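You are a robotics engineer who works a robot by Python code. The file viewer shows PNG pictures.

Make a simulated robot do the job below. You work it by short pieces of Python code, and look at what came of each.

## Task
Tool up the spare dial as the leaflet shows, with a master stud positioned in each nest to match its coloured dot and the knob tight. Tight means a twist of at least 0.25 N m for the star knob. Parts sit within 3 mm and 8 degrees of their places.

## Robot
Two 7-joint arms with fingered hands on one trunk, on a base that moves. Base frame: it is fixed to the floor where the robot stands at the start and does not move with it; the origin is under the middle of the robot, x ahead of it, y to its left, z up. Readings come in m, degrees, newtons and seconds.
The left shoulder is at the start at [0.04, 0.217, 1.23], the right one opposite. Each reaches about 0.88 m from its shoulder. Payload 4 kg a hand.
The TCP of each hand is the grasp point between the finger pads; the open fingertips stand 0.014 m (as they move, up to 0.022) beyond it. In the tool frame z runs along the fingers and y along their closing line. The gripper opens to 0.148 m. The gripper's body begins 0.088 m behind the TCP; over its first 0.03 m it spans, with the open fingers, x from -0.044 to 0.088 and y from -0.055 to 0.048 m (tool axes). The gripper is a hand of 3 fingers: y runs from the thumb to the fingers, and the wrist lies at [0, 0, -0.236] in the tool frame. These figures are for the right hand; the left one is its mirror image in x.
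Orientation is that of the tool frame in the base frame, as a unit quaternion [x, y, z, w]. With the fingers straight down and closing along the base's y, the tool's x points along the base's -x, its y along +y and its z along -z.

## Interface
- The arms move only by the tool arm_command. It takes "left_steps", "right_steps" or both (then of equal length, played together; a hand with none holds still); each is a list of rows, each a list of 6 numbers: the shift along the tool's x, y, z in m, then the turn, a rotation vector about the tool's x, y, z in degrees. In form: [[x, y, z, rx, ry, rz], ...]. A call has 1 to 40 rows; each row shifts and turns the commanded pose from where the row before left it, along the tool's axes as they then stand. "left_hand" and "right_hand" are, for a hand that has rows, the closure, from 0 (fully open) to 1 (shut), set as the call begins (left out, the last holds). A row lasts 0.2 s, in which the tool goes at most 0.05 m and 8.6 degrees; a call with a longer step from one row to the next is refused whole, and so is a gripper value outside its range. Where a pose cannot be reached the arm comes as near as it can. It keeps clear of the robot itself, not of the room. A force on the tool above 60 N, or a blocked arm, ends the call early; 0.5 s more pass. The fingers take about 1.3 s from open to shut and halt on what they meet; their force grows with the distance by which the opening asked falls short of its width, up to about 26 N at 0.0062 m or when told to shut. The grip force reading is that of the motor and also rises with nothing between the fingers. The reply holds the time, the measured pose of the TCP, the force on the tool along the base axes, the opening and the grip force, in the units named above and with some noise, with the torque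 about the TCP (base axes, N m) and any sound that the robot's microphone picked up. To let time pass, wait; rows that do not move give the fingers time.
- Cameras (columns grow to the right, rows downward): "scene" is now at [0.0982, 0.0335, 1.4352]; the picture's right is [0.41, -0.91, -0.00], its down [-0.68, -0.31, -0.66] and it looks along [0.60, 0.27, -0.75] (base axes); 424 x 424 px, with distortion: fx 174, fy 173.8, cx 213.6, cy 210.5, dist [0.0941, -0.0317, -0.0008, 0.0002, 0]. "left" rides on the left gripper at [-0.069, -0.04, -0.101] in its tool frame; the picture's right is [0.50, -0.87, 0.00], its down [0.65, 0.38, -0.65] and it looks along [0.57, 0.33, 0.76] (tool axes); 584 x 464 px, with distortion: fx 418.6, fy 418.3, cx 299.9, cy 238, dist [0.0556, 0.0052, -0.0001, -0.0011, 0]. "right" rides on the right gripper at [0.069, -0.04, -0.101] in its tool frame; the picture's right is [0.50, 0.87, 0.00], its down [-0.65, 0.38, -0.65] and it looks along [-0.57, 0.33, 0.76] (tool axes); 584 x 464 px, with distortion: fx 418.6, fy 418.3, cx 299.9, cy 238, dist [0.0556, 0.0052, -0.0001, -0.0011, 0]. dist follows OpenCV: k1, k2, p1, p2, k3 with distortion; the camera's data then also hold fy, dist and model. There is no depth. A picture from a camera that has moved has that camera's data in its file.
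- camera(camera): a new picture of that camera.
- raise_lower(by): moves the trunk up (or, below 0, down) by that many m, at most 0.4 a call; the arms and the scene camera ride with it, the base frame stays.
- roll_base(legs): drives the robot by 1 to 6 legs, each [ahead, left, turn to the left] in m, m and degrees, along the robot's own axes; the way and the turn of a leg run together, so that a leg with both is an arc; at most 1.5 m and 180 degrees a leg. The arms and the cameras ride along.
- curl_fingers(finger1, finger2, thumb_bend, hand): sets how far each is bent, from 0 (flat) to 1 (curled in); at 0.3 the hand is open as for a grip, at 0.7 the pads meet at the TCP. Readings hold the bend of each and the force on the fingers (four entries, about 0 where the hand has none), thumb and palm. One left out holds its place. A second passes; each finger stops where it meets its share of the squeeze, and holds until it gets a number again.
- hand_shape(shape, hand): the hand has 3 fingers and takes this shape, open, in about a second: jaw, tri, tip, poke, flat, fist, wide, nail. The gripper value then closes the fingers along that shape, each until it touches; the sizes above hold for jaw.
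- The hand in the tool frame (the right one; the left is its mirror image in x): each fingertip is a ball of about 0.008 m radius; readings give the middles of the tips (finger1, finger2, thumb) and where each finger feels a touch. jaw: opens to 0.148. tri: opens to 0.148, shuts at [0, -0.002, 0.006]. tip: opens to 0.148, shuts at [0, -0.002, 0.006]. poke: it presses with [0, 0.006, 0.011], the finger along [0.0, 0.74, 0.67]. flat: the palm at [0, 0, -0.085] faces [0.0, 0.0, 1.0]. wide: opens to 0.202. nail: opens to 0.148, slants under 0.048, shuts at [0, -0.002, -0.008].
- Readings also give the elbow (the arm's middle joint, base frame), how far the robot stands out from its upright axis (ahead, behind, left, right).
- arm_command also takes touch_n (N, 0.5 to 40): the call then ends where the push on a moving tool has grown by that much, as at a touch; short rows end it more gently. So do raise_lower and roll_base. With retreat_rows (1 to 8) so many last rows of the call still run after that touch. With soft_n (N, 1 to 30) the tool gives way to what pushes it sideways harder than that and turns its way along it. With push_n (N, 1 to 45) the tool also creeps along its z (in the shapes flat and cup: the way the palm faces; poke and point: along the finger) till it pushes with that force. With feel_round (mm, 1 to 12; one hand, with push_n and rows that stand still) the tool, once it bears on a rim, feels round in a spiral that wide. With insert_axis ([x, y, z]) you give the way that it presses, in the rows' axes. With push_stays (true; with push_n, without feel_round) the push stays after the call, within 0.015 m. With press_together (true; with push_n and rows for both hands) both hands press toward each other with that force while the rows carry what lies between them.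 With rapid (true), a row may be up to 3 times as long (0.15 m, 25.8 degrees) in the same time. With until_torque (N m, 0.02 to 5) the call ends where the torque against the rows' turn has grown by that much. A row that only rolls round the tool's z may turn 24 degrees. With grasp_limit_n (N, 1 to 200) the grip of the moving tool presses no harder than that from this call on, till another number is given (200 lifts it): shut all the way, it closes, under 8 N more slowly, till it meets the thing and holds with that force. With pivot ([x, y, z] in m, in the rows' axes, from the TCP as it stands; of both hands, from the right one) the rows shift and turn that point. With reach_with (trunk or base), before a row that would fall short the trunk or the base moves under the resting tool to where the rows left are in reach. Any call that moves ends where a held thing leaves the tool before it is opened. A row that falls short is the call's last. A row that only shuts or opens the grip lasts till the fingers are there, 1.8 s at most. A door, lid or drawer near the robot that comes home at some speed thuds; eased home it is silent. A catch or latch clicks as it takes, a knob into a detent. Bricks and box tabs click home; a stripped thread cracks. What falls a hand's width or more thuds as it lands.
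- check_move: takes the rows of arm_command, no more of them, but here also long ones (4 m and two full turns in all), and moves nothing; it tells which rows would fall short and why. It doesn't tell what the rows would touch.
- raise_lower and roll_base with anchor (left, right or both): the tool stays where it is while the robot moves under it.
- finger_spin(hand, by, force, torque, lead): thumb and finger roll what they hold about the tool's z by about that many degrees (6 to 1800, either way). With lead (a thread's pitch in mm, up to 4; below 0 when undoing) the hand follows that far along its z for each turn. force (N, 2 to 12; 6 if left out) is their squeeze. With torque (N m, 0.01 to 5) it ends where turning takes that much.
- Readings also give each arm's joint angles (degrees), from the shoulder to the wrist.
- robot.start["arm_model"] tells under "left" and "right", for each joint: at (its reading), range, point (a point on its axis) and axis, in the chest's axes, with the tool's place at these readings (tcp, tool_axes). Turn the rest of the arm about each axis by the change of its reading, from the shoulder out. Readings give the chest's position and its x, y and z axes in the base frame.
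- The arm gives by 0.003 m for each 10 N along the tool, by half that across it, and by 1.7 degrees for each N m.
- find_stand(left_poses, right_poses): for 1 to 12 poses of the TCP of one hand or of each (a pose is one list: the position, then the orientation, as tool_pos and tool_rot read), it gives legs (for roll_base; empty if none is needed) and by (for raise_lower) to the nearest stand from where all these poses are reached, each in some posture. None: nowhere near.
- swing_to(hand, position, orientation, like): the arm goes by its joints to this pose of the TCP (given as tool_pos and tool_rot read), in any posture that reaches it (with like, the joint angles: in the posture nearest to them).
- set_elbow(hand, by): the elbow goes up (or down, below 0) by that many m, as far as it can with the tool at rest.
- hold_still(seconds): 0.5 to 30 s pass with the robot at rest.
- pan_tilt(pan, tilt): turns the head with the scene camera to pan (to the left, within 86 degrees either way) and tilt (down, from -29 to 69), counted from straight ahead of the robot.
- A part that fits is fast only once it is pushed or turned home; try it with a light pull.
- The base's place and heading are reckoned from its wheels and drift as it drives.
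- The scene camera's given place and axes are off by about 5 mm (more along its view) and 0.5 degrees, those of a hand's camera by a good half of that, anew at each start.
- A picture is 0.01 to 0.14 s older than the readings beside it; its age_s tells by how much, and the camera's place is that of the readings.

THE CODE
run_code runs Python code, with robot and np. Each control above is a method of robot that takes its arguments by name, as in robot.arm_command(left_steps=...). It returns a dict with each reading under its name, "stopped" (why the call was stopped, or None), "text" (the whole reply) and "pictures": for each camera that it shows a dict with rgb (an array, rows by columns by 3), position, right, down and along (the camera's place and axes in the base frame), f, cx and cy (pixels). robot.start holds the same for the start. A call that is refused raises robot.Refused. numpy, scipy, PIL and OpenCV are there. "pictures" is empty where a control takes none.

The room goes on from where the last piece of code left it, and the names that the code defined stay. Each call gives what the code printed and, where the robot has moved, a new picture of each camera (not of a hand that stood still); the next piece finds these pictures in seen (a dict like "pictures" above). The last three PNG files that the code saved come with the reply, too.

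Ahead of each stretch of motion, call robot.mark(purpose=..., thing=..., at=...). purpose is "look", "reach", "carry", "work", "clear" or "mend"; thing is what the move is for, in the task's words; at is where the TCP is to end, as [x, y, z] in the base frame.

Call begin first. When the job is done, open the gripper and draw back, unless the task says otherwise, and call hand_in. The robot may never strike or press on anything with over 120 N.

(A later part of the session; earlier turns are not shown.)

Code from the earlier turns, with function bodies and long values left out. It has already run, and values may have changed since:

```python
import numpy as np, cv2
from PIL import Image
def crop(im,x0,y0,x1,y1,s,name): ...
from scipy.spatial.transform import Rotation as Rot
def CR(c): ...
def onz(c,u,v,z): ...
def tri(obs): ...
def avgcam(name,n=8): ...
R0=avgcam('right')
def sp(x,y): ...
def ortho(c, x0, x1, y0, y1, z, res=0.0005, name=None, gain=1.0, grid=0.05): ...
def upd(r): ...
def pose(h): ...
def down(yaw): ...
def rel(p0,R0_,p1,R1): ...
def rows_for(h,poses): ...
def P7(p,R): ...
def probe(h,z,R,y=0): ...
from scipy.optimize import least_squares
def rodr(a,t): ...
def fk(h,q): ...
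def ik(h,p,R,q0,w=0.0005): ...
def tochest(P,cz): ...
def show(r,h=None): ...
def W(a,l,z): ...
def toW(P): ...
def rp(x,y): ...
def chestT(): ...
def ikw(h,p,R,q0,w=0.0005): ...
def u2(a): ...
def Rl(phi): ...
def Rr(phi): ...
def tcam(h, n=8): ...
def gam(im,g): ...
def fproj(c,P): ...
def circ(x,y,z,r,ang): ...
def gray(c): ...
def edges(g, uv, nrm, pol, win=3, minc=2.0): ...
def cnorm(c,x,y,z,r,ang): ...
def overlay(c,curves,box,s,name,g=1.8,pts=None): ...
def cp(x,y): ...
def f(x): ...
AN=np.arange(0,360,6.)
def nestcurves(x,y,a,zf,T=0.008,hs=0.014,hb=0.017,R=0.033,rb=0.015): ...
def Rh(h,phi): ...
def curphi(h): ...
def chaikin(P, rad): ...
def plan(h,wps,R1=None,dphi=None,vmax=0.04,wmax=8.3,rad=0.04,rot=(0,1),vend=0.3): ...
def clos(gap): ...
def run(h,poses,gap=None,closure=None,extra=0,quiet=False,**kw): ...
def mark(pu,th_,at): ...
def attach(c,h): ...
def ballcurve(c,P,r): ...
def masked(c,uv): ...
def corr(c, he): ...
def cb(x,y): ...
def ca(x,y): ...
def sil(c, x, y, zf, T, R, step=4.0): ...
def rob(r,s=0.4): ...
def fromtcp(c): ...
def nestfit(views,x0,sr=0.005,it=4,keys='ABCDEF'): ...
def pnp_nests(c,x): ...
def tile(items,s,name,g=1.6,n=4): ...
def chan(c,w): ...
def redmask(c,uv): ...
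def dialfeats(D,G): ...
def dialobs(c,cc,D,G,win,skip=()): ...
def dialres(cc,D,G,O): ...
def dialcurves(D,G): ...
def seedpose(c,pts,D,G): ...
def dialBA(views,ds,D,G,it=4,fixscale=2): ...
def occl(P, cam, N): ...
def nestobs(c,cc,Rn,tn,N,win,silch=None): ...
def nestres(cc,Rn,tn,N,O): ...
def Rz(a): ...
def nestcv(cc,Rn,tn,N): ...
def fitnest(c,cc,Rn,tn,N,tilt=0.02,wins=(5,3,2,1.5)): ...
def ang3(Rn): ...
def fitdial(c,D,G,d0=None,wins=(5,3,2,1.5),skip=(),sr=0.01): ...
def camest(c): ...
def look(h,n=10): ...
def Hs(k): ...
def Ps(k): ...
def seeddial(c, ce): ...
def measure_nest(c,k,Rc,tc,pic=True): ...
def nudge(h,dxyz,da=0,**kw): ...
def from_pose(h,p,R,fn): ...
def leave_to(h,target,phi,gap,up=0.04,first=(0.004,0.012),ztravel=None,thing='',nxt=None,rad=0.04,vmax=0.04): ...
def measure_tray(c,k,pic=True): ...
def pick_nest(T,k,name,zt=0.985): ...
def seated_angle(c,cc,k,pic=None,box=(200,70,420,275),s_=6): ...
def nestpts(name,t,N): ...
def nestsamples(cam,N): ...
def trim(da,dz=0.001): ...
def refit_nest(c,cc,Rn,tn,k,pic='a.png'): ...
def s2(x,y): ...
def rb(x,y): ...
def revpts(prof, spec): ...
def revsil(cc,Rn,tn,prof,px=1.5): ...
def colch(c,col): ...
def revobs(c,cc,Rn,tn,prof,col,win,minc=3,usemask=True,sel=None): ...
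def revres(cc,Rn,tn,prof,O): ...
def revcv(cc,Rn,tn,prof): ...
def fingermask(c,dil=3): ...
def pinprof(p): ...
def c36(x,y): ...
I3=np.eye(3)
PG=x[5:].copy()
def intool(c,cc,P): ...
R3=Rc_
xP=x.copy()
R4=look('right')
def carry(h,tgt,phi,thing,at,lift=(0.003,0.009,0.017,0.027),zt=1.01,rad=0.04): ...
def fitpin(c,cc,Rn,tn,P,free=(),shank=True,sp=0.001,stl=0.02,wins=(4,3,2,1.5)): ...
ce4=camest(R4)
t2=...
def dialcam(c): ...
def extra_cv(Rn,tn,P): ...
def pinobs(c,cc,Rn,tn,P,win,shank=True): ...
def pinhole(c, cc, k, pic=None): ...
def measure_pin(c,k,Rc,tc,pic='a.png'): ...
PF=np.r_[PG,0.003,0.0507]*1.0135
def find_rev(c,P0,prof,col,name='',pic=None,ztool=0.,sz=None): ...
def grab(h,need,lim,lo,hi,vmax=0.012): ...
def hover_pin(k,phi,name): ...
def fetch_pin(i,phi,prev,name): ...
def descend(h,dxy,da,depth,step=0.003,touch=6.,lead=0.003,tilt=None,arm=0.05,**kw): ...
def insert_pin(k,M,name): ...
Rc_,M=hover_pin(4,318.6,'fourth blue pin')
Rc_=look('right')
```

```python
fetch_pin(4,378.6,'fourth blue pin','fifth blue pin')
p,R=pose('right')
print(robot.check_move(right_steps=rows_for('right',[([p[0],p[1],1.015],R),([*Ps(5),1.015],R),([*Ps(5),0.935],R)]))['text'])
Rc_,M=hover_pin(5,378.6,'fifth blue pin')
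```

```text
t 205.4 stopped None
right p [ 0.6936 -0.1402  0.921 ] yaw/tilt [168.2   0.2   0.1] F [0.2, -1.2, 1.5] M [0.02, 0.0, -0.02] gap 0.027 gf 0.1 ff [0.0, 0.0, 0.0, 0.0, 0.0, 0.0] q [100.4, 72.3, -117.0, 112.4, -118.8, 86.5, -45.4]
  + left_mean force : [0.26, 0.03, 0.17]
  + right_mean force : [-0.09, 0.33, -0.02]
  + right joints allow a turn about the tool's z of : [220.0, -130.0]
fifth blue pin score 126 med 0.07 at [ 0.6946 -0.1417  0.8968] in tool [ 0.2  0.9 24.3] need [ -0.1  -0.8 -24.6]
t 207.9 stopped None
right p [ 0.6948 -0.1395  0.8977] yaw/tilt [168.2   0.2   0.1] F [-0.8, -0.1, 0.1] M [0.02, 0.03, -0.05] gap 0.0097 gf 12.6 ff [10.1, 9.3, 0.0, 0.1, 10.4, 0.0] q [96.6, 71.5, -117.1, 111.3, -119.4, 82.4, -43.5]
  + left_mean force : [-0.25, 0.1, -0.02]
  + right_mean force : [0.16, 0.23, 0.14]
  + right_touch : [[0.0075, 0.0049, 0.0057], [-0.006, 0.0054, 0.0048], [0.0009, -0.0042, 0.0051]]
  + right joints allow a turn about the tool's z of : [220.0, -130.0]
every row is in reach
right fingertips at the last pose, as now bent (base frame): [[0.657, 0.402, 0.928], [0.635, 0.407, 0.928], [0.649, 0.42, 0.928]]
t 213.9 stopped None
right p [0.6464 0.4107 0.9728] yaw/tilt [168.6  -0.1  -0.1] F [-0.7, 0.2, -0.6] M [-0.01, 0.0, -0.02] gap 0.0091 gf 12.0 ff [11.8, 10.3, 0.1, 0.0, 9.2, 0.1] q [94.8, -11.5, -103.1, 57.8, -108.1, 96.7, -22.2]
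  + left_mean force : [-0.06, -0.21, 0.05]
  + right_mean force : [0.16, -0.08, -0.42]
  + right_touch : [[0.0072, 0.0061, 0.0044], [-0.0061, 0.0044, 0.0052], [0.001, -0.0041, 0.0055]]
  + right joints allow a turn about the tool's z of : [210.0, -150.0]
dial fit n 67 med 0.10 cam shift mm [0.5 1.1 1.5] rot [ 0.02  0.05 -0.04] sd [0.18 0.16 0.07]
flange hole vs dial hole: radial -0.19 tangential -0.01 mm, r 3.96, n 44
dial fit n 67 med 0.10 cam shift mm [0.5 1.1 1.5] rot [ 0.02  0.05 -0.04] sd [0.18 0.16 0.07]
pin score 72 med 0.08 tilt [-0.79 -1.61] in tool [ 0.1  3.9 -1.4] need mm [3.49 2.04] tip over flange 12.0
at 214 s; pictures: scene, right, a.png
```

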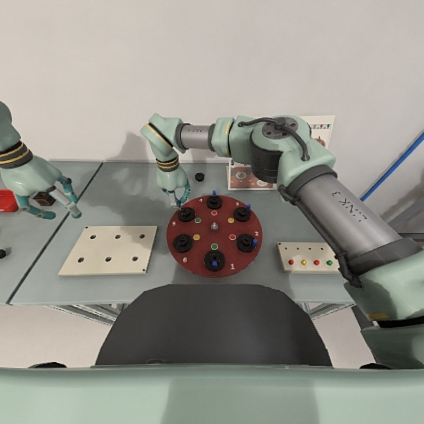

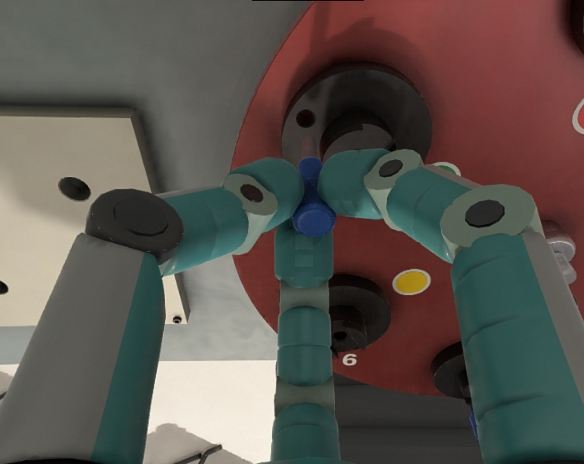

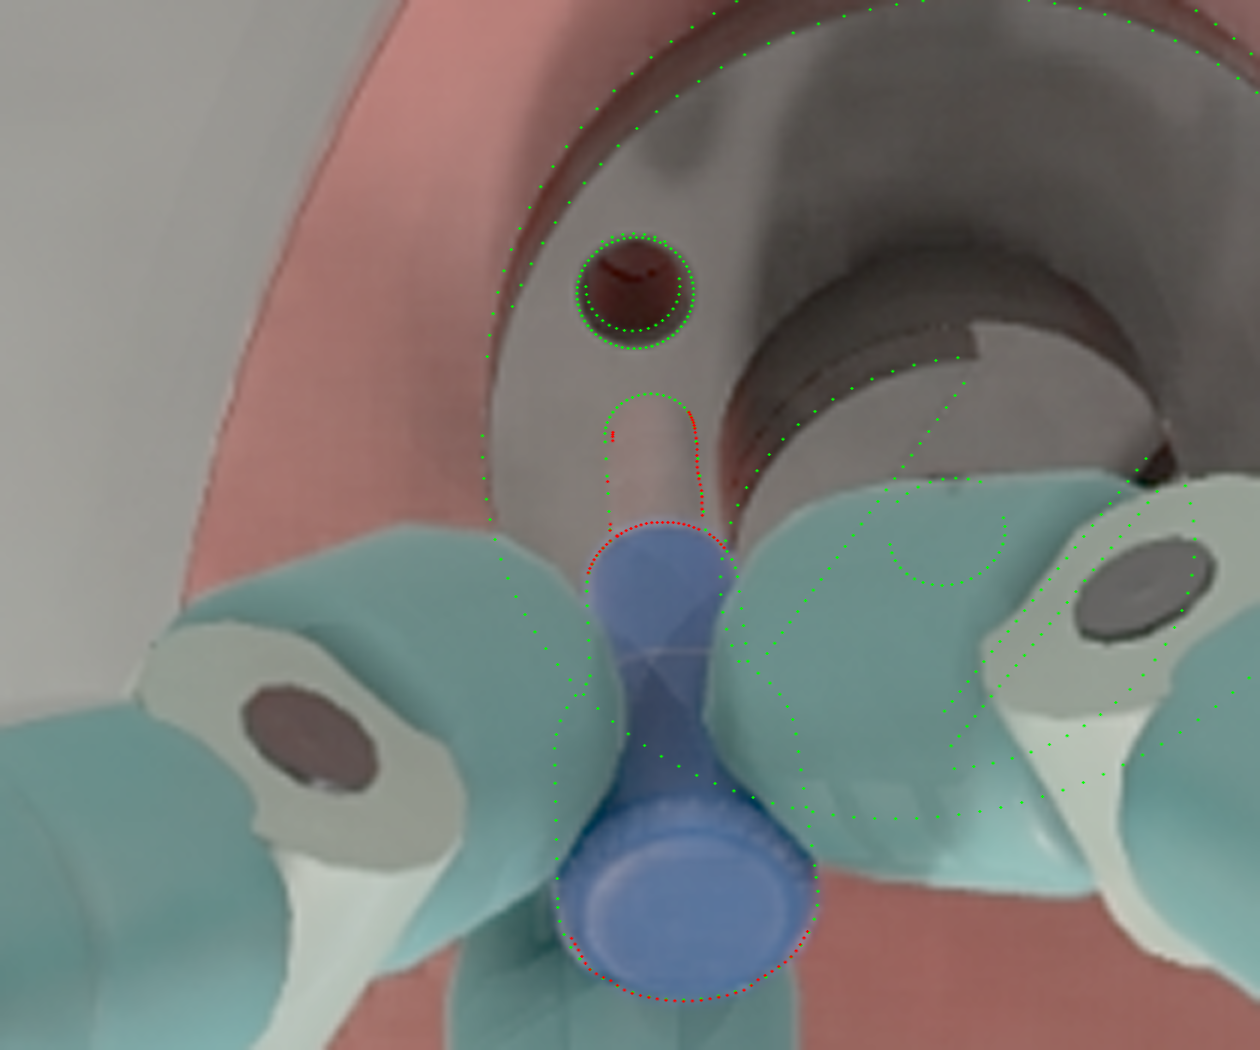

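```python
im=Rc_['rgbf'][110:175,285:335];m_=im[20:40,5:40].mean((0,1))
im2=np.clip((im-m_)*9+128,0,255).astype(np.uint8);im2=cv2.resize(im2,None,fx=14,fy=14,interpolation=cv2.INTER_CUBIC)
for p in (fproj(M['cc'],revcv(M['cc'],M['Rn'],M['tn'],pinprof(PF))[0])-[285,110]+0.5)*14: cv2.circle(im2,(int(p[0]),int(p[1])),2,(0,255,0),-1)
Image.fromarray(im2).save('a.png')
```

```text
at 214 s; pictures: a.png
```

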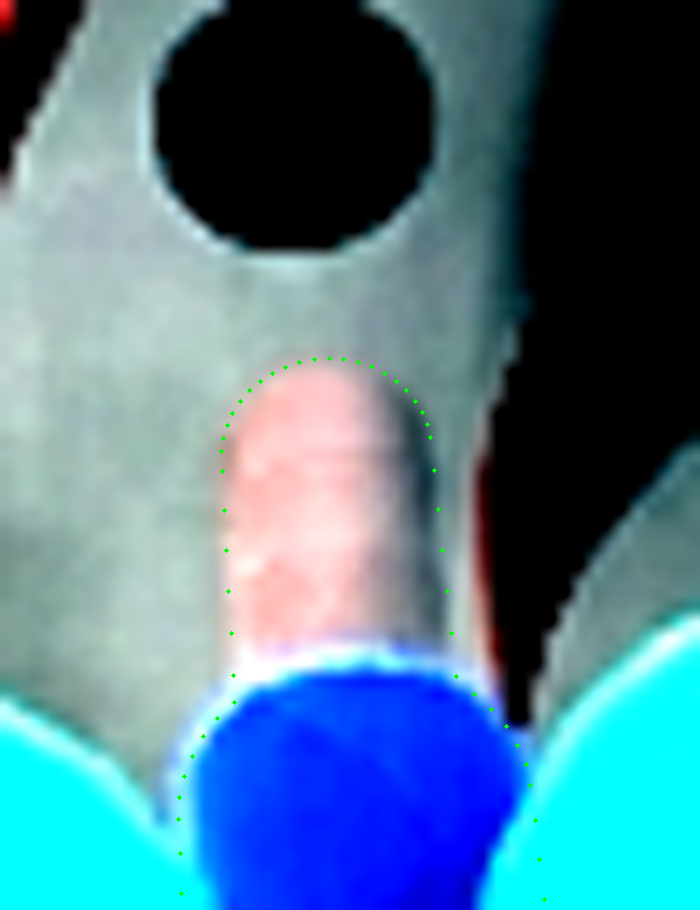

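```python
r=insert_pin(5,M,'fifth blue pin')
Rc_=look('right');M2=measure_pin(Rc_,5,M['Rc'],M['tc'])
```

```text
fed 10.0 mm below the flange top None [0.3, 1.0, 1.9]
t 218.9 stopped None
right p [0.6506 0.4141 0.9401] yaw/tilt [168.8   0.5  -1.6] F [-1.6, 0.3, 13.3] M [-0.03, 0.01, -0.01] gap 0.0091 gf 11.5 ff [13.6, 13.2, 0.1, 0.1, 10.6, 0.0] q [91.1, -14.5, -105.4, 50.4, -108.0, 96.0, -26.0]
  + left_mean force : [0.19, -0.06, 0.01]
  + right_mean force : [-1.06, 0.14, 13.01]
  + right_touch : [[0.007, 0.0061, 0.0054], [-0.0045, 0.005, 0.0045], [0.001, -0.004, 0.0054]]
  + right joints allow a turn about the tool's z of : [210.0, -140.0]
  + heard : snap
t 220.6 stopped None
right p [0.6518 0.4145 0.9422] yaw/tilt [168.8   0.7  -1.7] F [-0.3, -1.1, -6.0] M [0.0, -0.02, -0.01] gap 0.0089 gf 12.4 ff [12.3, 10.1, 0.0, 0.0, 8.1, 0.0] q [91.5, -14.3, -105.3, 51.3, -107.9, 96.1, -25.5]
  + left_mean force : [0.11, 0.14, 0.18]
  + right_mean force : [-0.16, -0.84, -4.88]
  + right_touch : [[0.0067, 0.0057, 0.0056], [-0.0061, 0.0053, 0.0048], [0.0003, -0.0041, 0.0062]]
  + right joints allow a turn about the tool's z of : [210.0, -140.0]
pull [-0.16, -0.84, -4.88] rise 2.1
dial fit n 50 med 0.07 cam shift mm [-0.2  0.7  1.1] rot [-0.02  0.   -0.02] sd [0.19 0.19 0.16]
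pin score 61 med 0.17 tilt [-1.09 -0.53] in tool [-1.3  5.   1. ] need mm [0.42 0.21] tip over flange -21.4
at 221 s; pictures: scene, right, a.png
```

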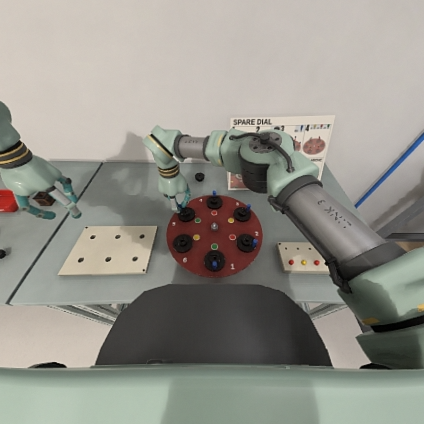

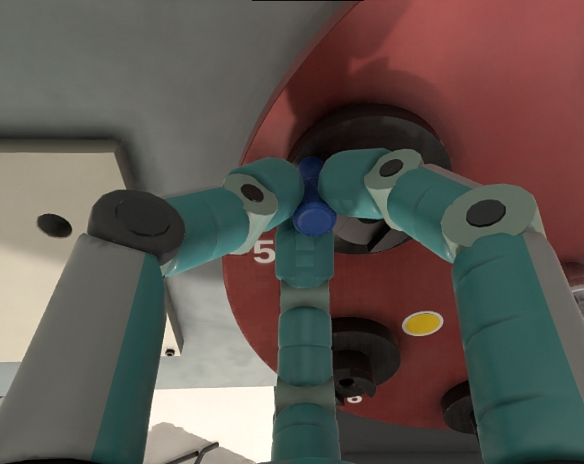

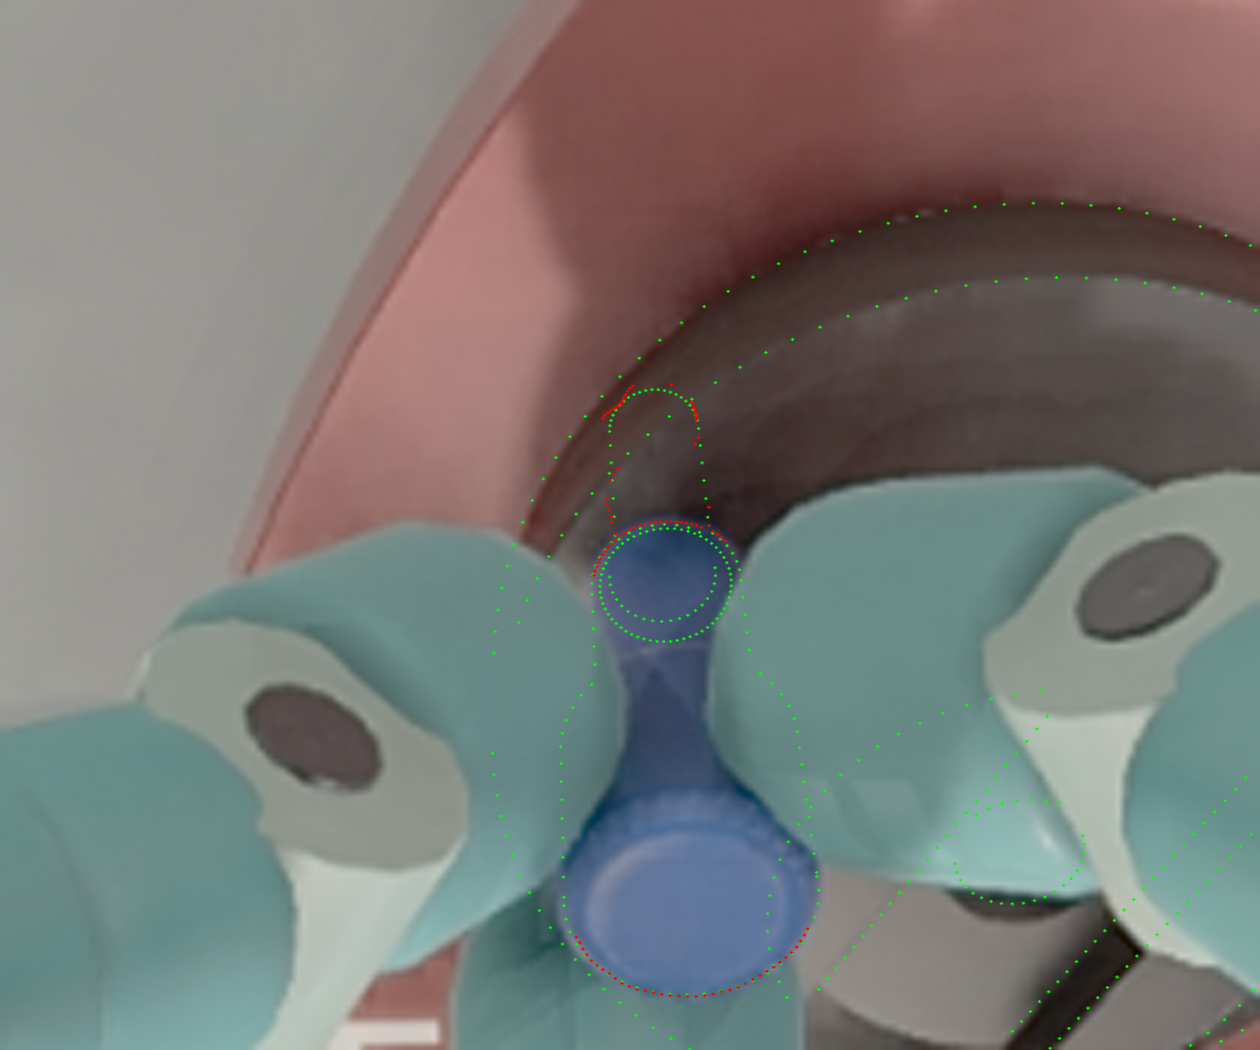

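```python
fetch_pin(5,438.6,'fifth blue pin','sixth blue pin')
Rc_,M=hover_pin(6,438.6,'sixth blue pin')
```

```text
t 228.7 stopped None
right p [ 0.7096 -0.1762  0.9203] yaw/tilt [-131.5    0.    -0. ] F [-0.2, -0.5, 0.0] M [0.07, 0.03, -0.01] gap 0.0277 gf 0.1 ff [0.0, 0.0, 0.0, 0.0, 0.0, 0.0] q [105.8, 74.4, -123.1, 107.5, -116.0, 84.9, -113.0]
  + left_mean force : [-0.18, 0.01, -0.03]
  + right_mean force : [-0.01, -0.11, -0.51]
  + right joints allow a turn about the tool's z of : [290.0, -60.0]
sixth blue pin score 117 med 0.09 at [ 0.7076 -0.18    0.8969] in tool [-4.2  0.9 22.6] need [ -2.1  -3.7 -22.9]
t 231.3 stopped None
right p [ 0.7072 -0.1806  0.8988] yaw/tilt [-131.5    0.    -0. ] F [0.1, -0.2, -0.4] M [0.03, 0.03, 0.01] gap 0.0094 gf 8.6 ff [8.1, 6.2, 0.0, 0.1, 7.6, 0.1] q [102.6, 74.5, -123.3, 106.8, -116.3, 81.1, -111.7]
  + left_mean force : [-0.07, 0.01, -0.38]
  + right_mean force : [-0.12, 0.08, 0.09]
  + right_touch : [[0.0079, 0.0043, 0.0066], [-0.0033, 0.0037, 0.0058], [0.0016, -0.0073, 0.0057]]
  + right joints allow a turn about the tool's z of : [290.0, -60.0]
t 237.5 stopped None
right p [0.5071 0.3632 0.9744] yaw/tilt [-131.5    0.    -0. ] F [-0.4, 0.1, 0.2] M [-0.01, 0.01, -0.01] gap 0.0094 gf 8.3 ff [9.3, 5.3, 0.0, 0.0, 8.2, 0.0] q [98.1, -6.3, -101.2, 95.9, -110.9, 92.2, -47.2]
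  + left_mean force : [-0.19, -0.03, -0.26]
  + right_mean force : [-0.05, 0.02, -0.14]
  + right_touch : [[0.0082, 0.0039, 0.0064], [-0.0041, 0.005, 0.0057], [0.0013, -0.006, 0.0054]]
  + right joints allow a turn about the tool's z of : [250.0, -120.0]
dial fit n 68 med 0.13 cam shift mm [-0.3  0.8  1.7] rot [ 0.06  0.02 -0.01] sd [0.18 0.12 0.08]
flange hole vs dial hole: radial -0.29 tangential -0.12 mm, r 4.13, n 45
dial fit n 68 med 0.13 cam shift mm [-0.3  0.8  1.7] rot [ 0.06  0.02 -0.01] sd [0.18 0.12 0.08]
pin score 101 med 0.11 tilt [0.73 0.96] in tool [1.1 1.1 0.9] need mm [2.93 0.67] tip over flange 11.8
at 238 s; pictures: scene, right, a.png
```

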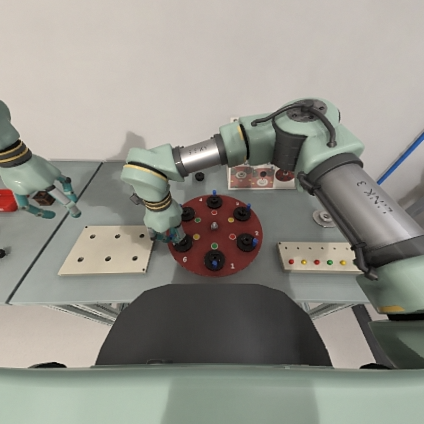

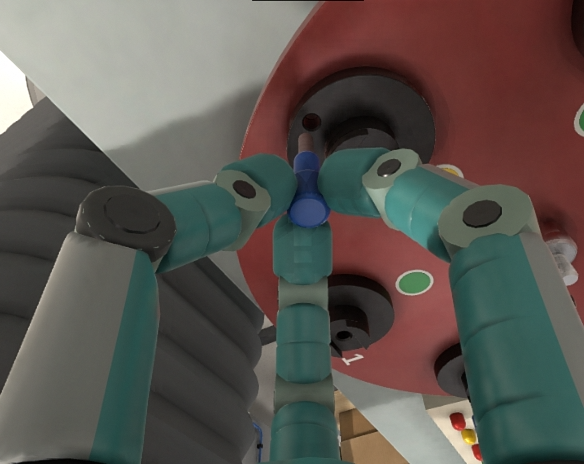

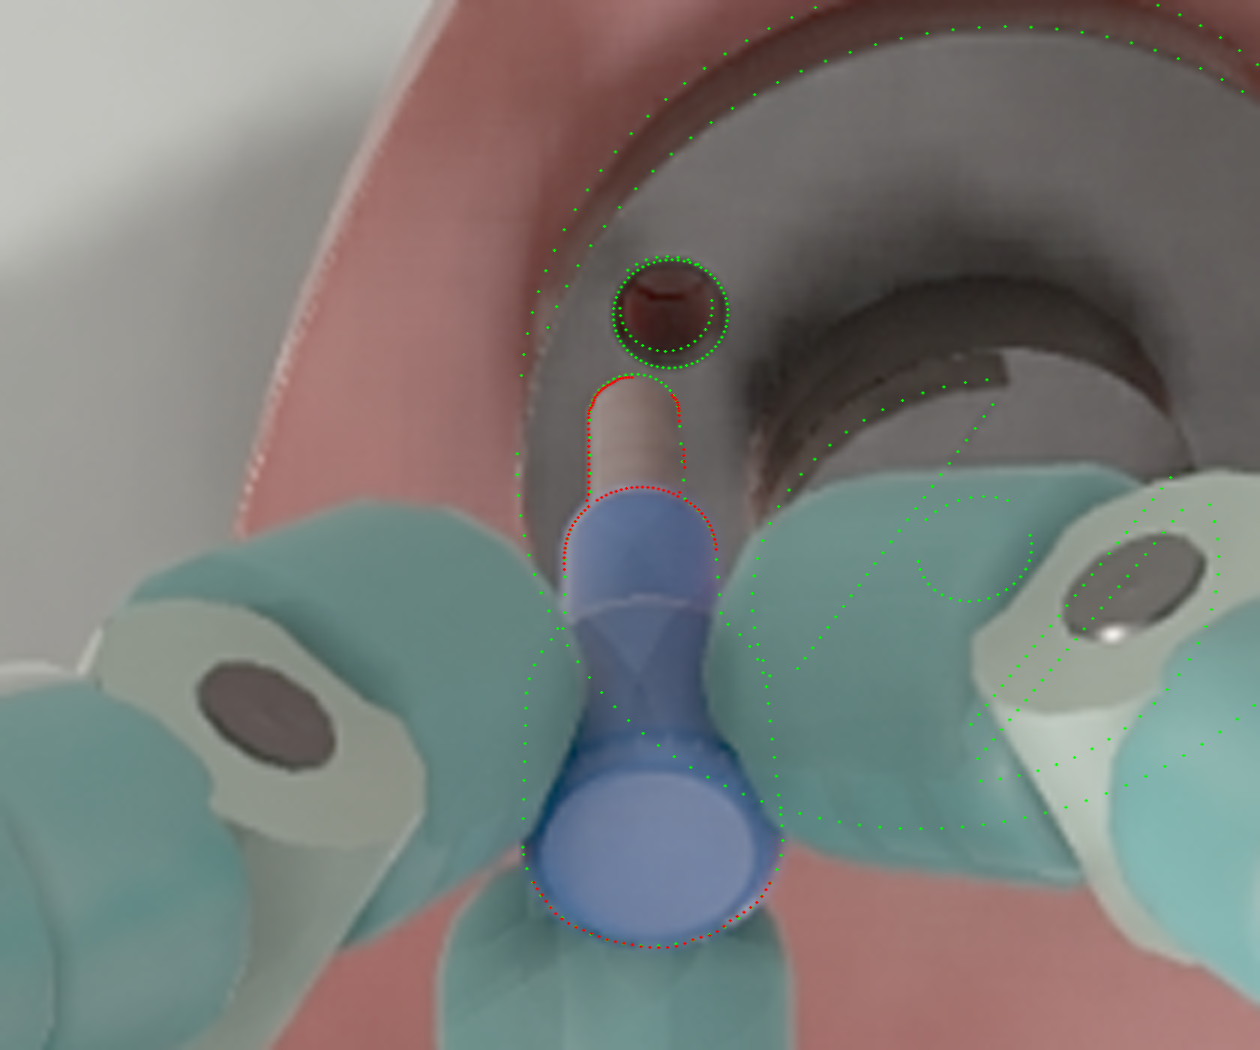

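```python
r=insert_pin(6,M,'sixth blue pin')
Rc_=look('right');M2=measure_pin(Rc_,6,M['Rc'],M['tc'])
```

```text
fed 9.2 mm below the flange top None [0.6, -1.0, 2.8]
t 242.5 stopped None
right p [0.509  0.365  0.9418] yaw/tilt [-131.5   -0.7    1.2] F [0.0, -1.3, 14.7] M [-0.01, -0.08, 0.0] gap 0.0105 gf 11.8 ff [14.8, 10.1, 0.1, 0.0, 13.6, 0.0] q [94.6, -6.2, -103.8, 96.0, -114.2, 88.9, -45.0]
  + left_mean force : [0.12, -0.08, -0.17]
  + right_mean force : [-0.68, -0.63, 14.11]
  + right_touch : [[0.0083, 0.0033, 0.0057], [-0.0036, 0.0038, 0.0052], [0.0011, -0.0056, 0.0041]]
  + right joints allow a turn about the tool's z of : [250.0, -130.0]
  + heard : snap
t 244.2 stopped None
right p [0.51   0.3637 0.9439] yaw/tilt [-131.3   -0.4    1. ] F [0.6, -1.1, -6.5] M [-0.01, 0.02, 0.01] gap 0.009 gf 12.6 ff [11.9, 7.1, 0.0, 0.1, 10.3, 0.1] q [95.0, -6.2, -103.6, 96.2, -113.8, 89.1, -45.1]
  + left_mean force : [-0.11, 0.01, -0.26]
  + right_mean force : [-0.8, -0.58, -6.05]
  + right_touch : [[0.0082, 0.0044, 0.0055], [-0.0042, 0.0038, 0.0059], [0.0015, -0.0058, 0.0063]]
  + right joints allow a turn about the tool's z of : [250.0, -130.0]
pull [-0.8, -0.58, -6.05] rise 2.1
dial fit n 59 med 0.13 cam shift mm [-0.5  0.6  2.3] rot [ 0.1  -0.03  0.02] sd [0.18 0.11 0.16]
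pin score 70 med 0.11 tilt [ 1.05 -0.15] in tool [1.  1.5 1.8] need mm [ 0.12 -0.28] tip over flange -19.7
at 244 s; pictures: scene, right, a.png
```

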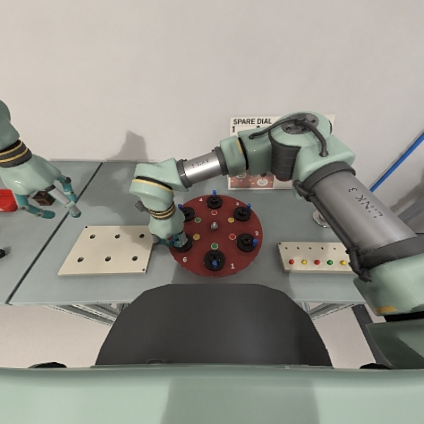

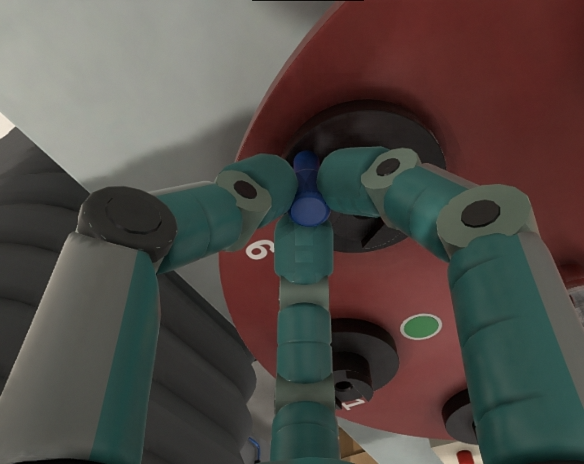

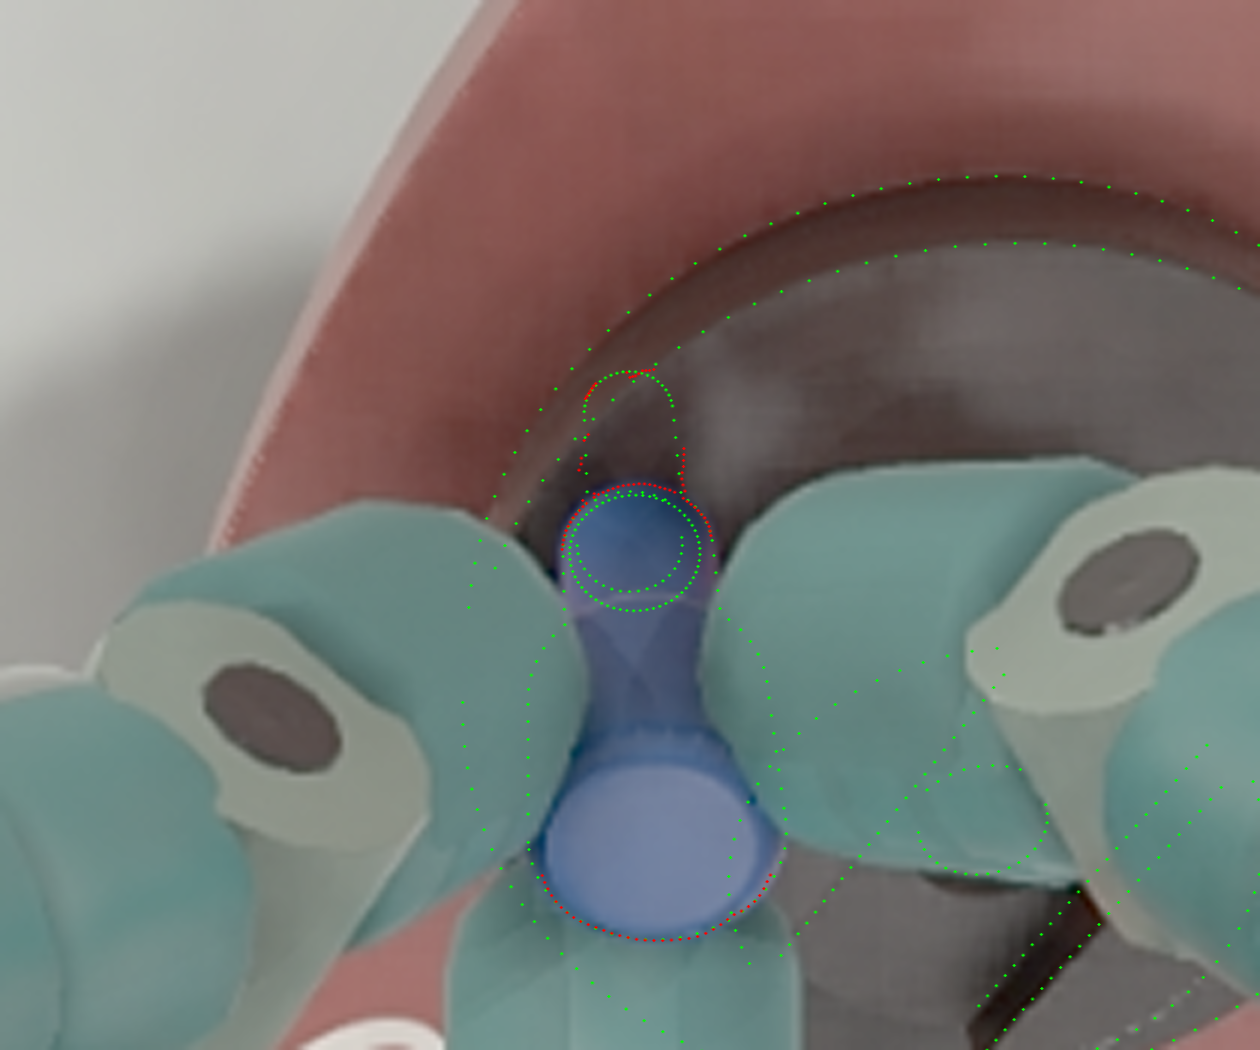

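```python
tile([(R3,425,73,34),(R4,448,100,34),(R0,382,261,14),(R0,323,251,14),(R0,292,246,14),(R0,441,271,14)],460,'a.png',g=1.3,n=3)
ce3=camest(R3);ce4b=dict(ce4);ce4b['position']=ce4['position']+(np.r_[xP[2:4],xP[4]]-t2)
zr=xP[4]-PG[3];print('rack top',zr)
print(tri([(ce3,*c36(1083,225)),(ce4b,454,110)]))
def studprof(p): # origin at the underside of the head
    r,h1,r2,h2=p[:4];return [(r,0),(r,h1),((r+r2)/2+0.0008,(h1+h2)/2),(r2,h2)]
a=onz(ce3,425,73,zr+0.007);x=np.r_[a[:2],0.0068,0.009,0.003,0.014]
for w in (6,4,3,2,1.5):
    Os=[revobs(c,cc_,I3,np.r_[x[:2],zr],studprof(x[2:]),'red',w) for c,cc_ in ((R3,ce3),(R4,ce4b))]
    s=least_squares(lambda x:np.concatenate([revres(cc_,I3,np.r_[x[:2],zr],studprof(x[2:]),O) for cc_,O in zip((ce3,ce4b),Os)]+[(x[2:]-[0.0068,0.009,0.003,0.014])/0.005]),x,x_scale=0.001);x=s.x
print(x*1000,np.median(np.abs(s.fun)))
A=overlay(ce3,[circ(*x[:2],zr+z,r_,AN) for r_,z in studprof(x[2:])],(391,39,459,107),9,None,g=1.3)
Bm=overlay(ce4b,[circ(*x[:2],zr+z,r_,AN) for r_,z in studprof(x[2:])],(414,66,482,134),9,None,g=1.3)
Image.fromarray(np.hstack([A,Bm])).save('b.png')
```

```text
rack top 0.8657895789634902
(array([ 0.5934, -0.0015,  0.8711]), [4.499596814957154e-05, 4.4995968149472706e-05])
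[595.3864  -4.878    6.7814   8.6786   2.426   14.8771] 0.1844375008159126
at 244 s; pictures: a.png, b.png
```

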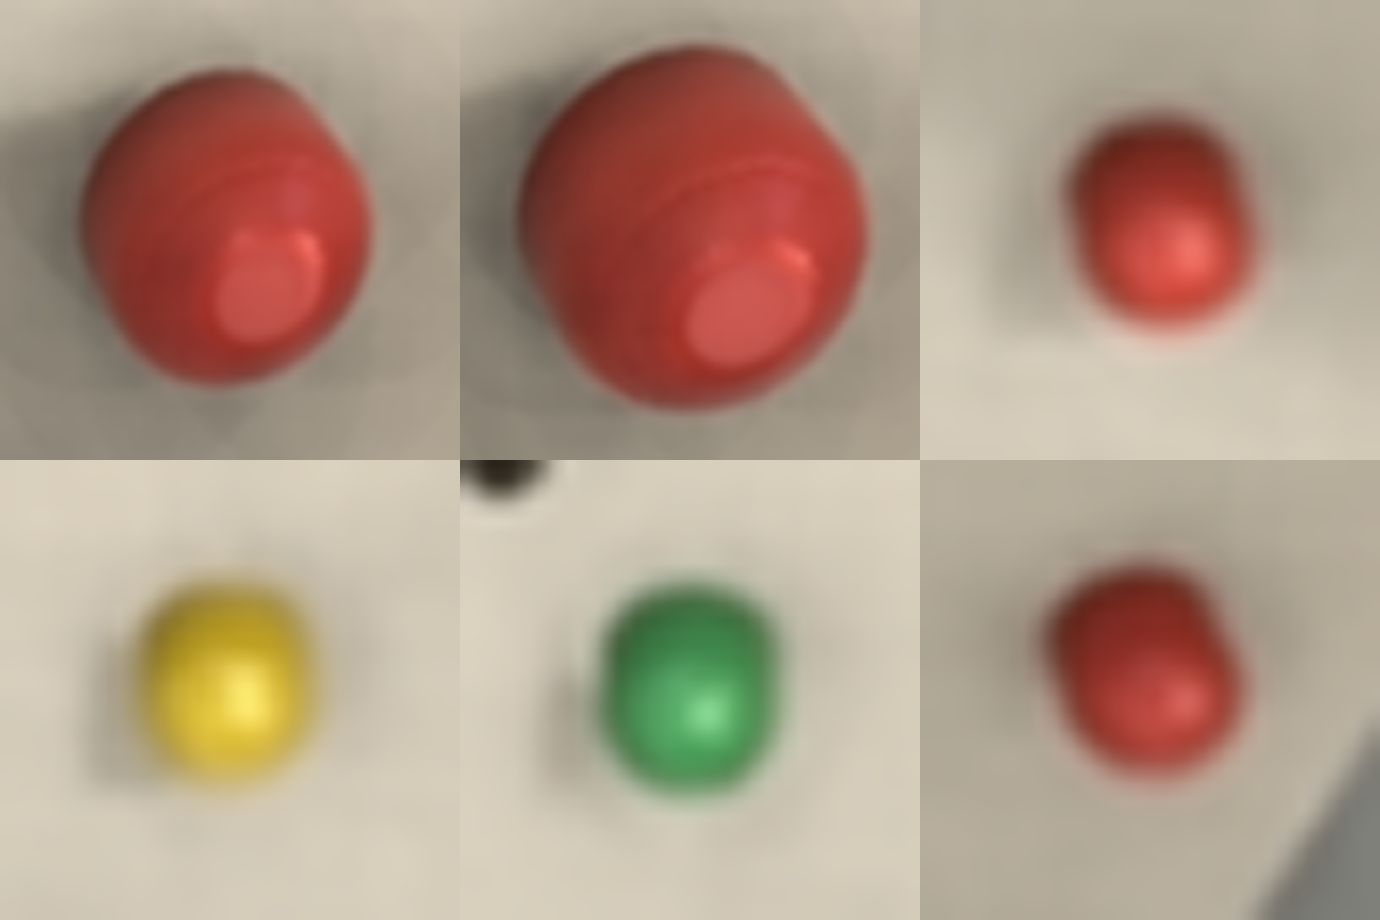

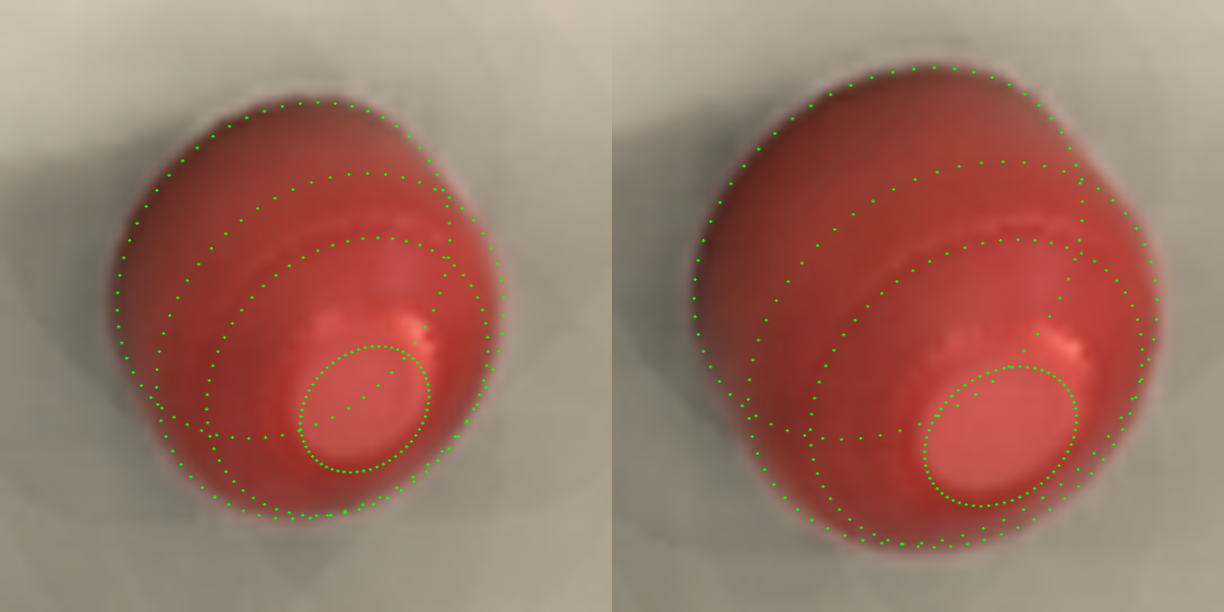

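```python
SG=x[2:].copy();ZR=zr
STUD=[x[:2]+i*np.array([0.0125,-0.0379]) for i in range(6)];SCOL=['red','yellow','red','green','yellow','green']
r=leave_to('right',np.r_[STUD[3],0.903],438.6,0.026,up=0.045,thing='sixth blue pin',nxt='green master stud')
Rc_=look('right')
_fm=fingermask
def fingermask(c,dil=3):
    if 'fm' not in c:
        im=np.asarray(c['rgb'],float);r,g,b=im[...,0],im[...,1],im[...,2]
        m=((g-r)>0.22*g)&((b-r)>0.15*g)&(g>25)&(b<1.2*g)&(b>0.8*g)
        m=cv2.morphologyEx(m.astype(np.uint8),cv2.MORPH_OPEN,np.ones((5,5),np.uint8))
        c['fm']=cv2.dilate(m,np.ones((2*dil+1,2*dil+1),np.uint8))>0
    return c['fm']
T=find_rev(Rc_,np.r_[STUD[3],ZR],studprof(SG),'green','stud','a.png',ztool=0.0143,sz=0.001)
```

```text
t 251.7 stopped None
right p [ 0.6361 -0.1186  0.9067] yaw/tilt [-131.     0.1   -0.2] F [-0.3, 0.6, -0.1] M [0.02, -0.03, 0.0] gap 0.0265 gf 0.1 ff [0.1, 0.1, 0.1, 0.1, 0.0, 0.0] q [103.7, 73.3, -124.1, 125.7, -123.6, 83.9, -92.4]
  + left_mean force : [0.01, 0.16, -0.08]
  + right_mean force : [-0.2, -0.17, -0.11]
  + right joints allow a turn about the tool's z of : [270.0, -80.0]
stud score 58 med 0.20 at [ 0.6323 -0.1229  0.8624] in tool [-5.3 -0.1 44.3] need [ -3.6  -3.9 -30. ]
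at 252 s; pictures: scene, right, a.png
```

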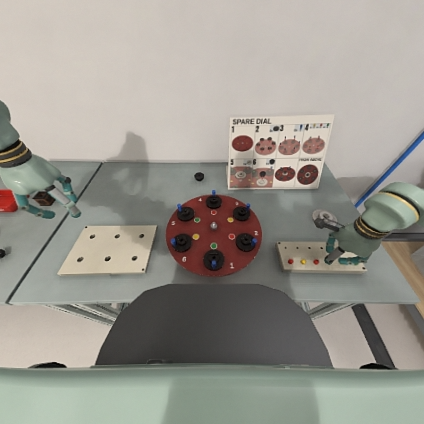

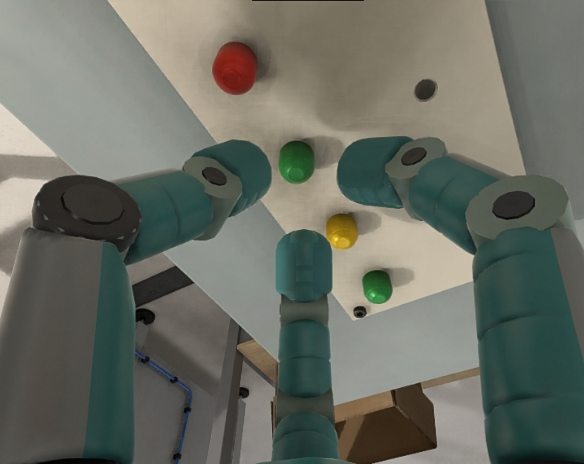

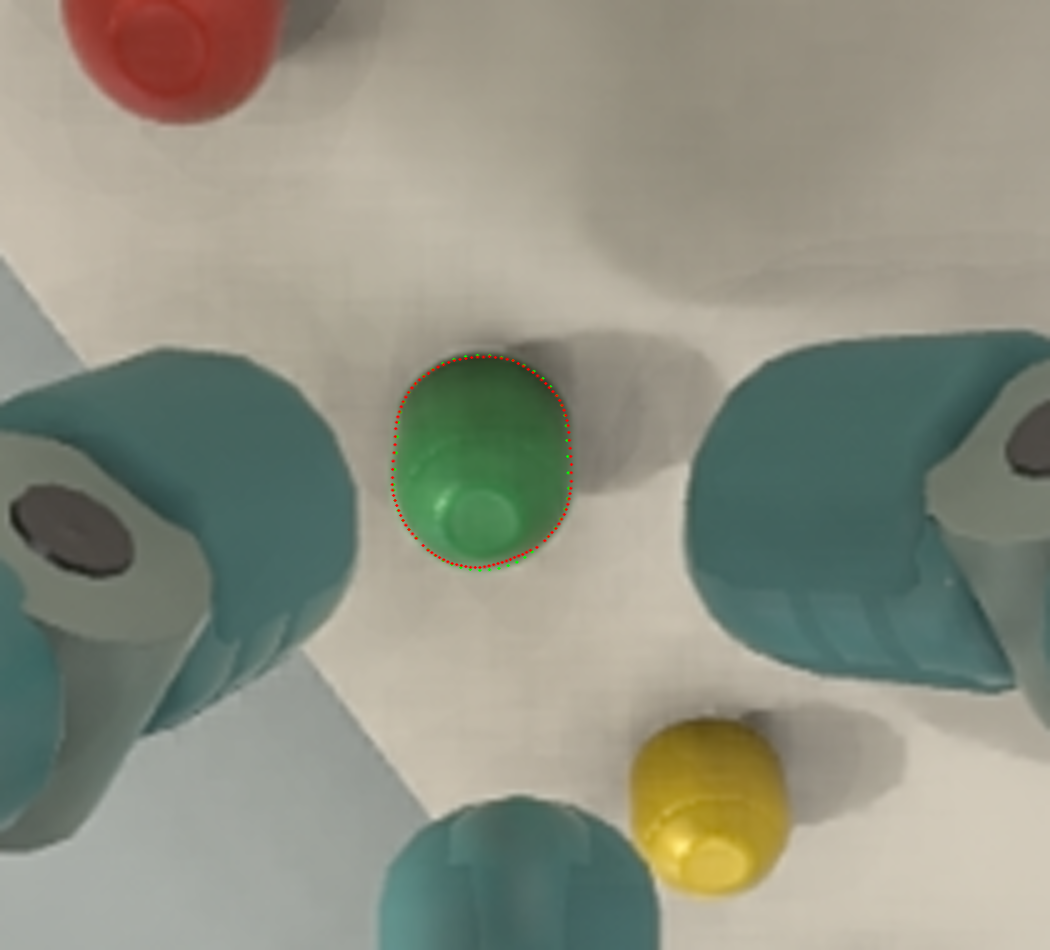

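```python
def studprof(p):
    r,h1,ra,ha,r2,h2=p[:6];pr=[(r,0),(r,h1),(ra,ha),(r2,h2)]
    return pr
ce=camest(Rc_);ids=[2,3,4,5]
x0=np.r_[np.concatenate([onz(ce,u,v,ZR+0.007)[:2] for u,v in ((235,68),(296,162),(342,231),(377,287))]),ZR,0.0068,0.0087,0.0052,0.012,0.0026,0.0145];x=x0.copy()
for w in (5,3,2,1.5):
    Os=[revobs(Rc_,ce,I3,np.r_[x[2*j:2*j+2],x[8]],studprof(x[9:]),SCOL[i],w) for j,i in enumerate(ids)]
    s=least_squares(lambda x:np.concatenate([revres(ce,I3,np.r_[x[2*j:2*j+2],x[8]],studprof(x[9:]),Os[j]) for j in range(4)]+[[(np.linalg.norm(x[:2]-x[6:8])-3*0.0399)/1e-5],(x[9:]-x0[9:])/0.002]),x,x_scale=0.001);x=s.x
print(x*1000,np.median(np.abs(s.fun)),[np.linalg.norm(x[2*j:2*j+2]-x[2*j+2:2*j+4]) for j in range(3)])
SG=x[9:].copy()
ims=[overlay(ce,[circ(*x[2*j:2*j+2],x[8]+z,r_,AN) for r_,z in studprof(SG)],(int(u)-30,int(v)-30,int(u)+30,int(v)+30),10,None,g=1.3) for j,(u,v) in enumerate(((235,68),(296,162),(342,231),(377,287)))]
Image.fromarray(np.vstack([np.hstack(ims[:2]),np.hstack(ims[2:])])).save('a.png')
tl=intool(Rc_,ce,np.r_[x[2:4],x[8]]);need=fromtcp(Rc_)['Rt']@(tl-[0,0,0.0143]);print(tl*1000,need*1000)
```

```text
[ 620.1314  -82.743   632.8273 -120.4266  645.4579 -158.169   658.2665 -196.2058  867.2899    6.7607    8.0318    3.8071   11.5227    1.8169
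   13.51  ] 0.162903674876085 [np.float64(0.039764749901962736), np.float64(0.03979975621782716), np.float64(0.040135551178374675)]
[-3.0491 -1.3336 39.3506] [ -3.0922  -1.4623 -25.0391]
at 252 s; pictures: a.png
```

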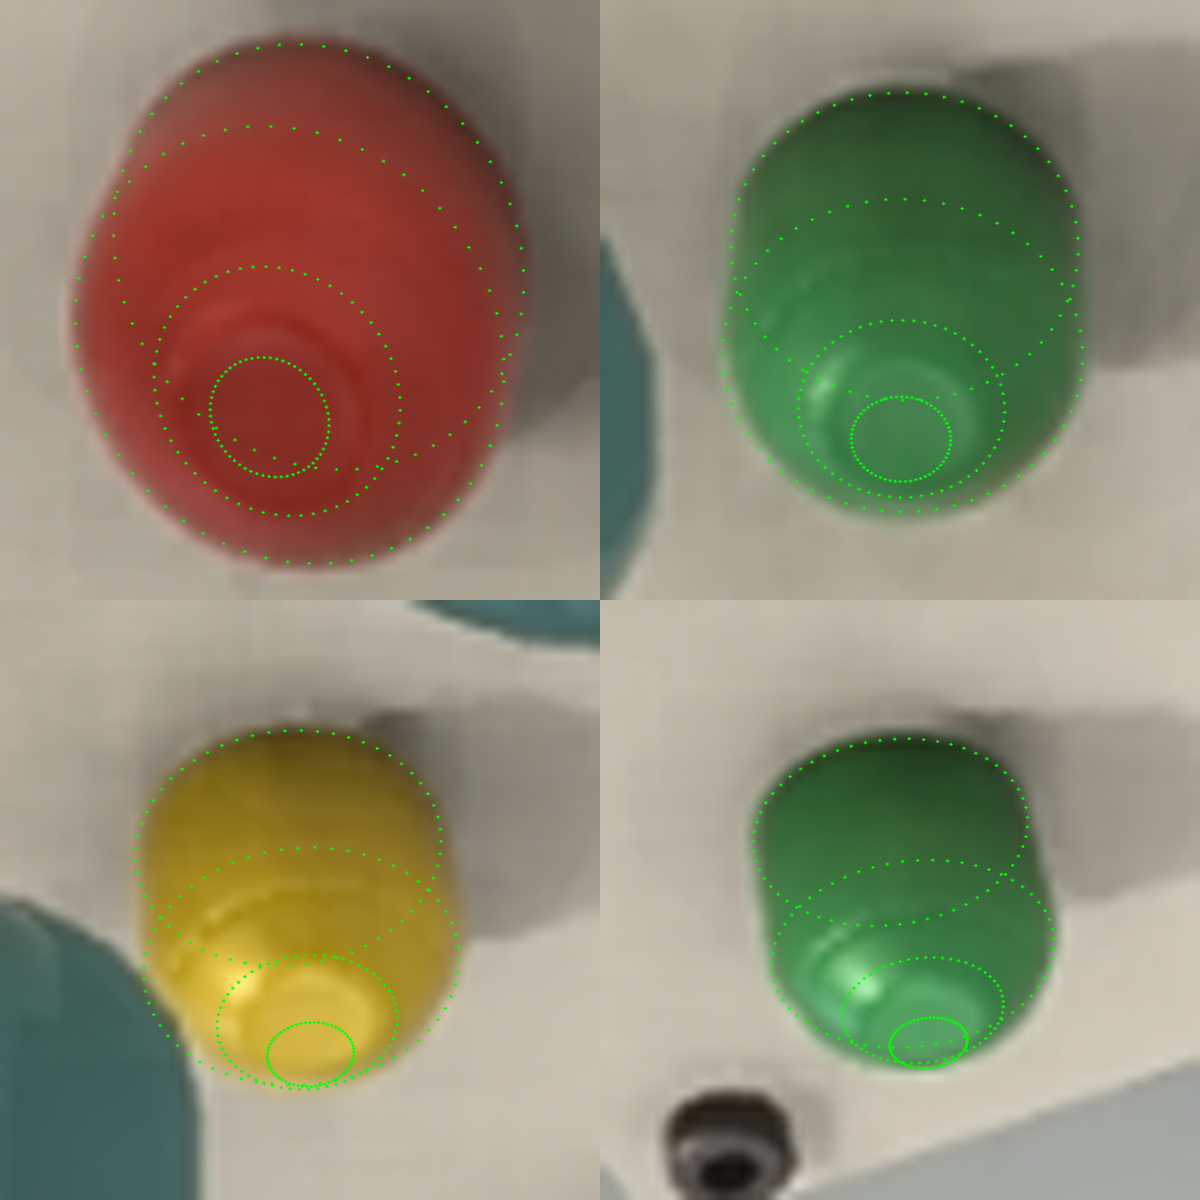

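```python
SG=np.array([0.0068,0.008,0.0049,0.0108,0.0027,0.0124]);ZR=0.8665
STUD=[x[2:4]+(i-3)*np.array([0.01265,-0.0378]) for i in range(6)]
def grab_low(h,need,lim,lo,hi,touch=2.5):
    p,R=pose(h);d=-need[2]
    zs=list(np.linspace(0,d-0.004,int(np.ceil((d-0.004)/0.005))+1)[1:])+[d-0.002,d-0.0005,d+0.0008,d+0.002,d+0.003,d+0.004]
    poses=[(p+np.r_[need[:2]*min(1,(i+1)/2.),-z],R) for i,z in enumerate(zs)]
    r=run(h,poses,touch_n=touch,quiet=True);print('down: z',pose(h)[0][2],r['stopped'] and 'touch',r[h+'_force'],r[h+'_finger forces'])
    r=show(robot.arm_command(**{h+'_steps':[[0]*6]*2,h+'_hand':1.0},grasp_limit_n=lim),h)
    assert lo<r[h+'_finger_gap']<hi,'grip?'
    return r
r=grab_low('right',need,8,0.007,0.016);print(r['right_fingertips'])
R6=look('right');crop(gam(R6['rgbf'],1.4),230,120,380,270,7,'a.png')
```

```text
down: z 0.8811 touch [0.4, 0.8, 0.0] [0.1, 0.2, 0.1, 0.1, 0.4, 0.0]
t 255.7 stopped None
right p [ 0.6327 -0.12    0.8809] yaw/tilt [-131.     0.2   -0.2] F [0.7, -1.0, -0.9] M [-0.01, -0.03, 0.05] gap 0.0129 gf 8.1 ff [5.2, 5.1, 0.0, 0.1, 4.6, 0.0] q [99.3, 72.6, -124.5, 124.8, -125.7, 79.9, -89.7]
  + left_mean force : [-0.1, -0.27, -0.14]
  + right_mean force : [0.05, -0.01, 0.89]
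  + right_touch : [[0.0061, 0.0035, 0.0058], [-0.0057, 0.0035, 0.0065], [0.0006, -0.0061, 0.0067]]
  + right joints allow a turn about the tool's z of : [270.0, -90.0]
[[0.0109, 0.0067, 0.0048], [-0.0112, 0.0063, 0.0044], [0.0001, -0.0126, 0.0051]]
at 256 s; pictures: scene, right, a.png
```

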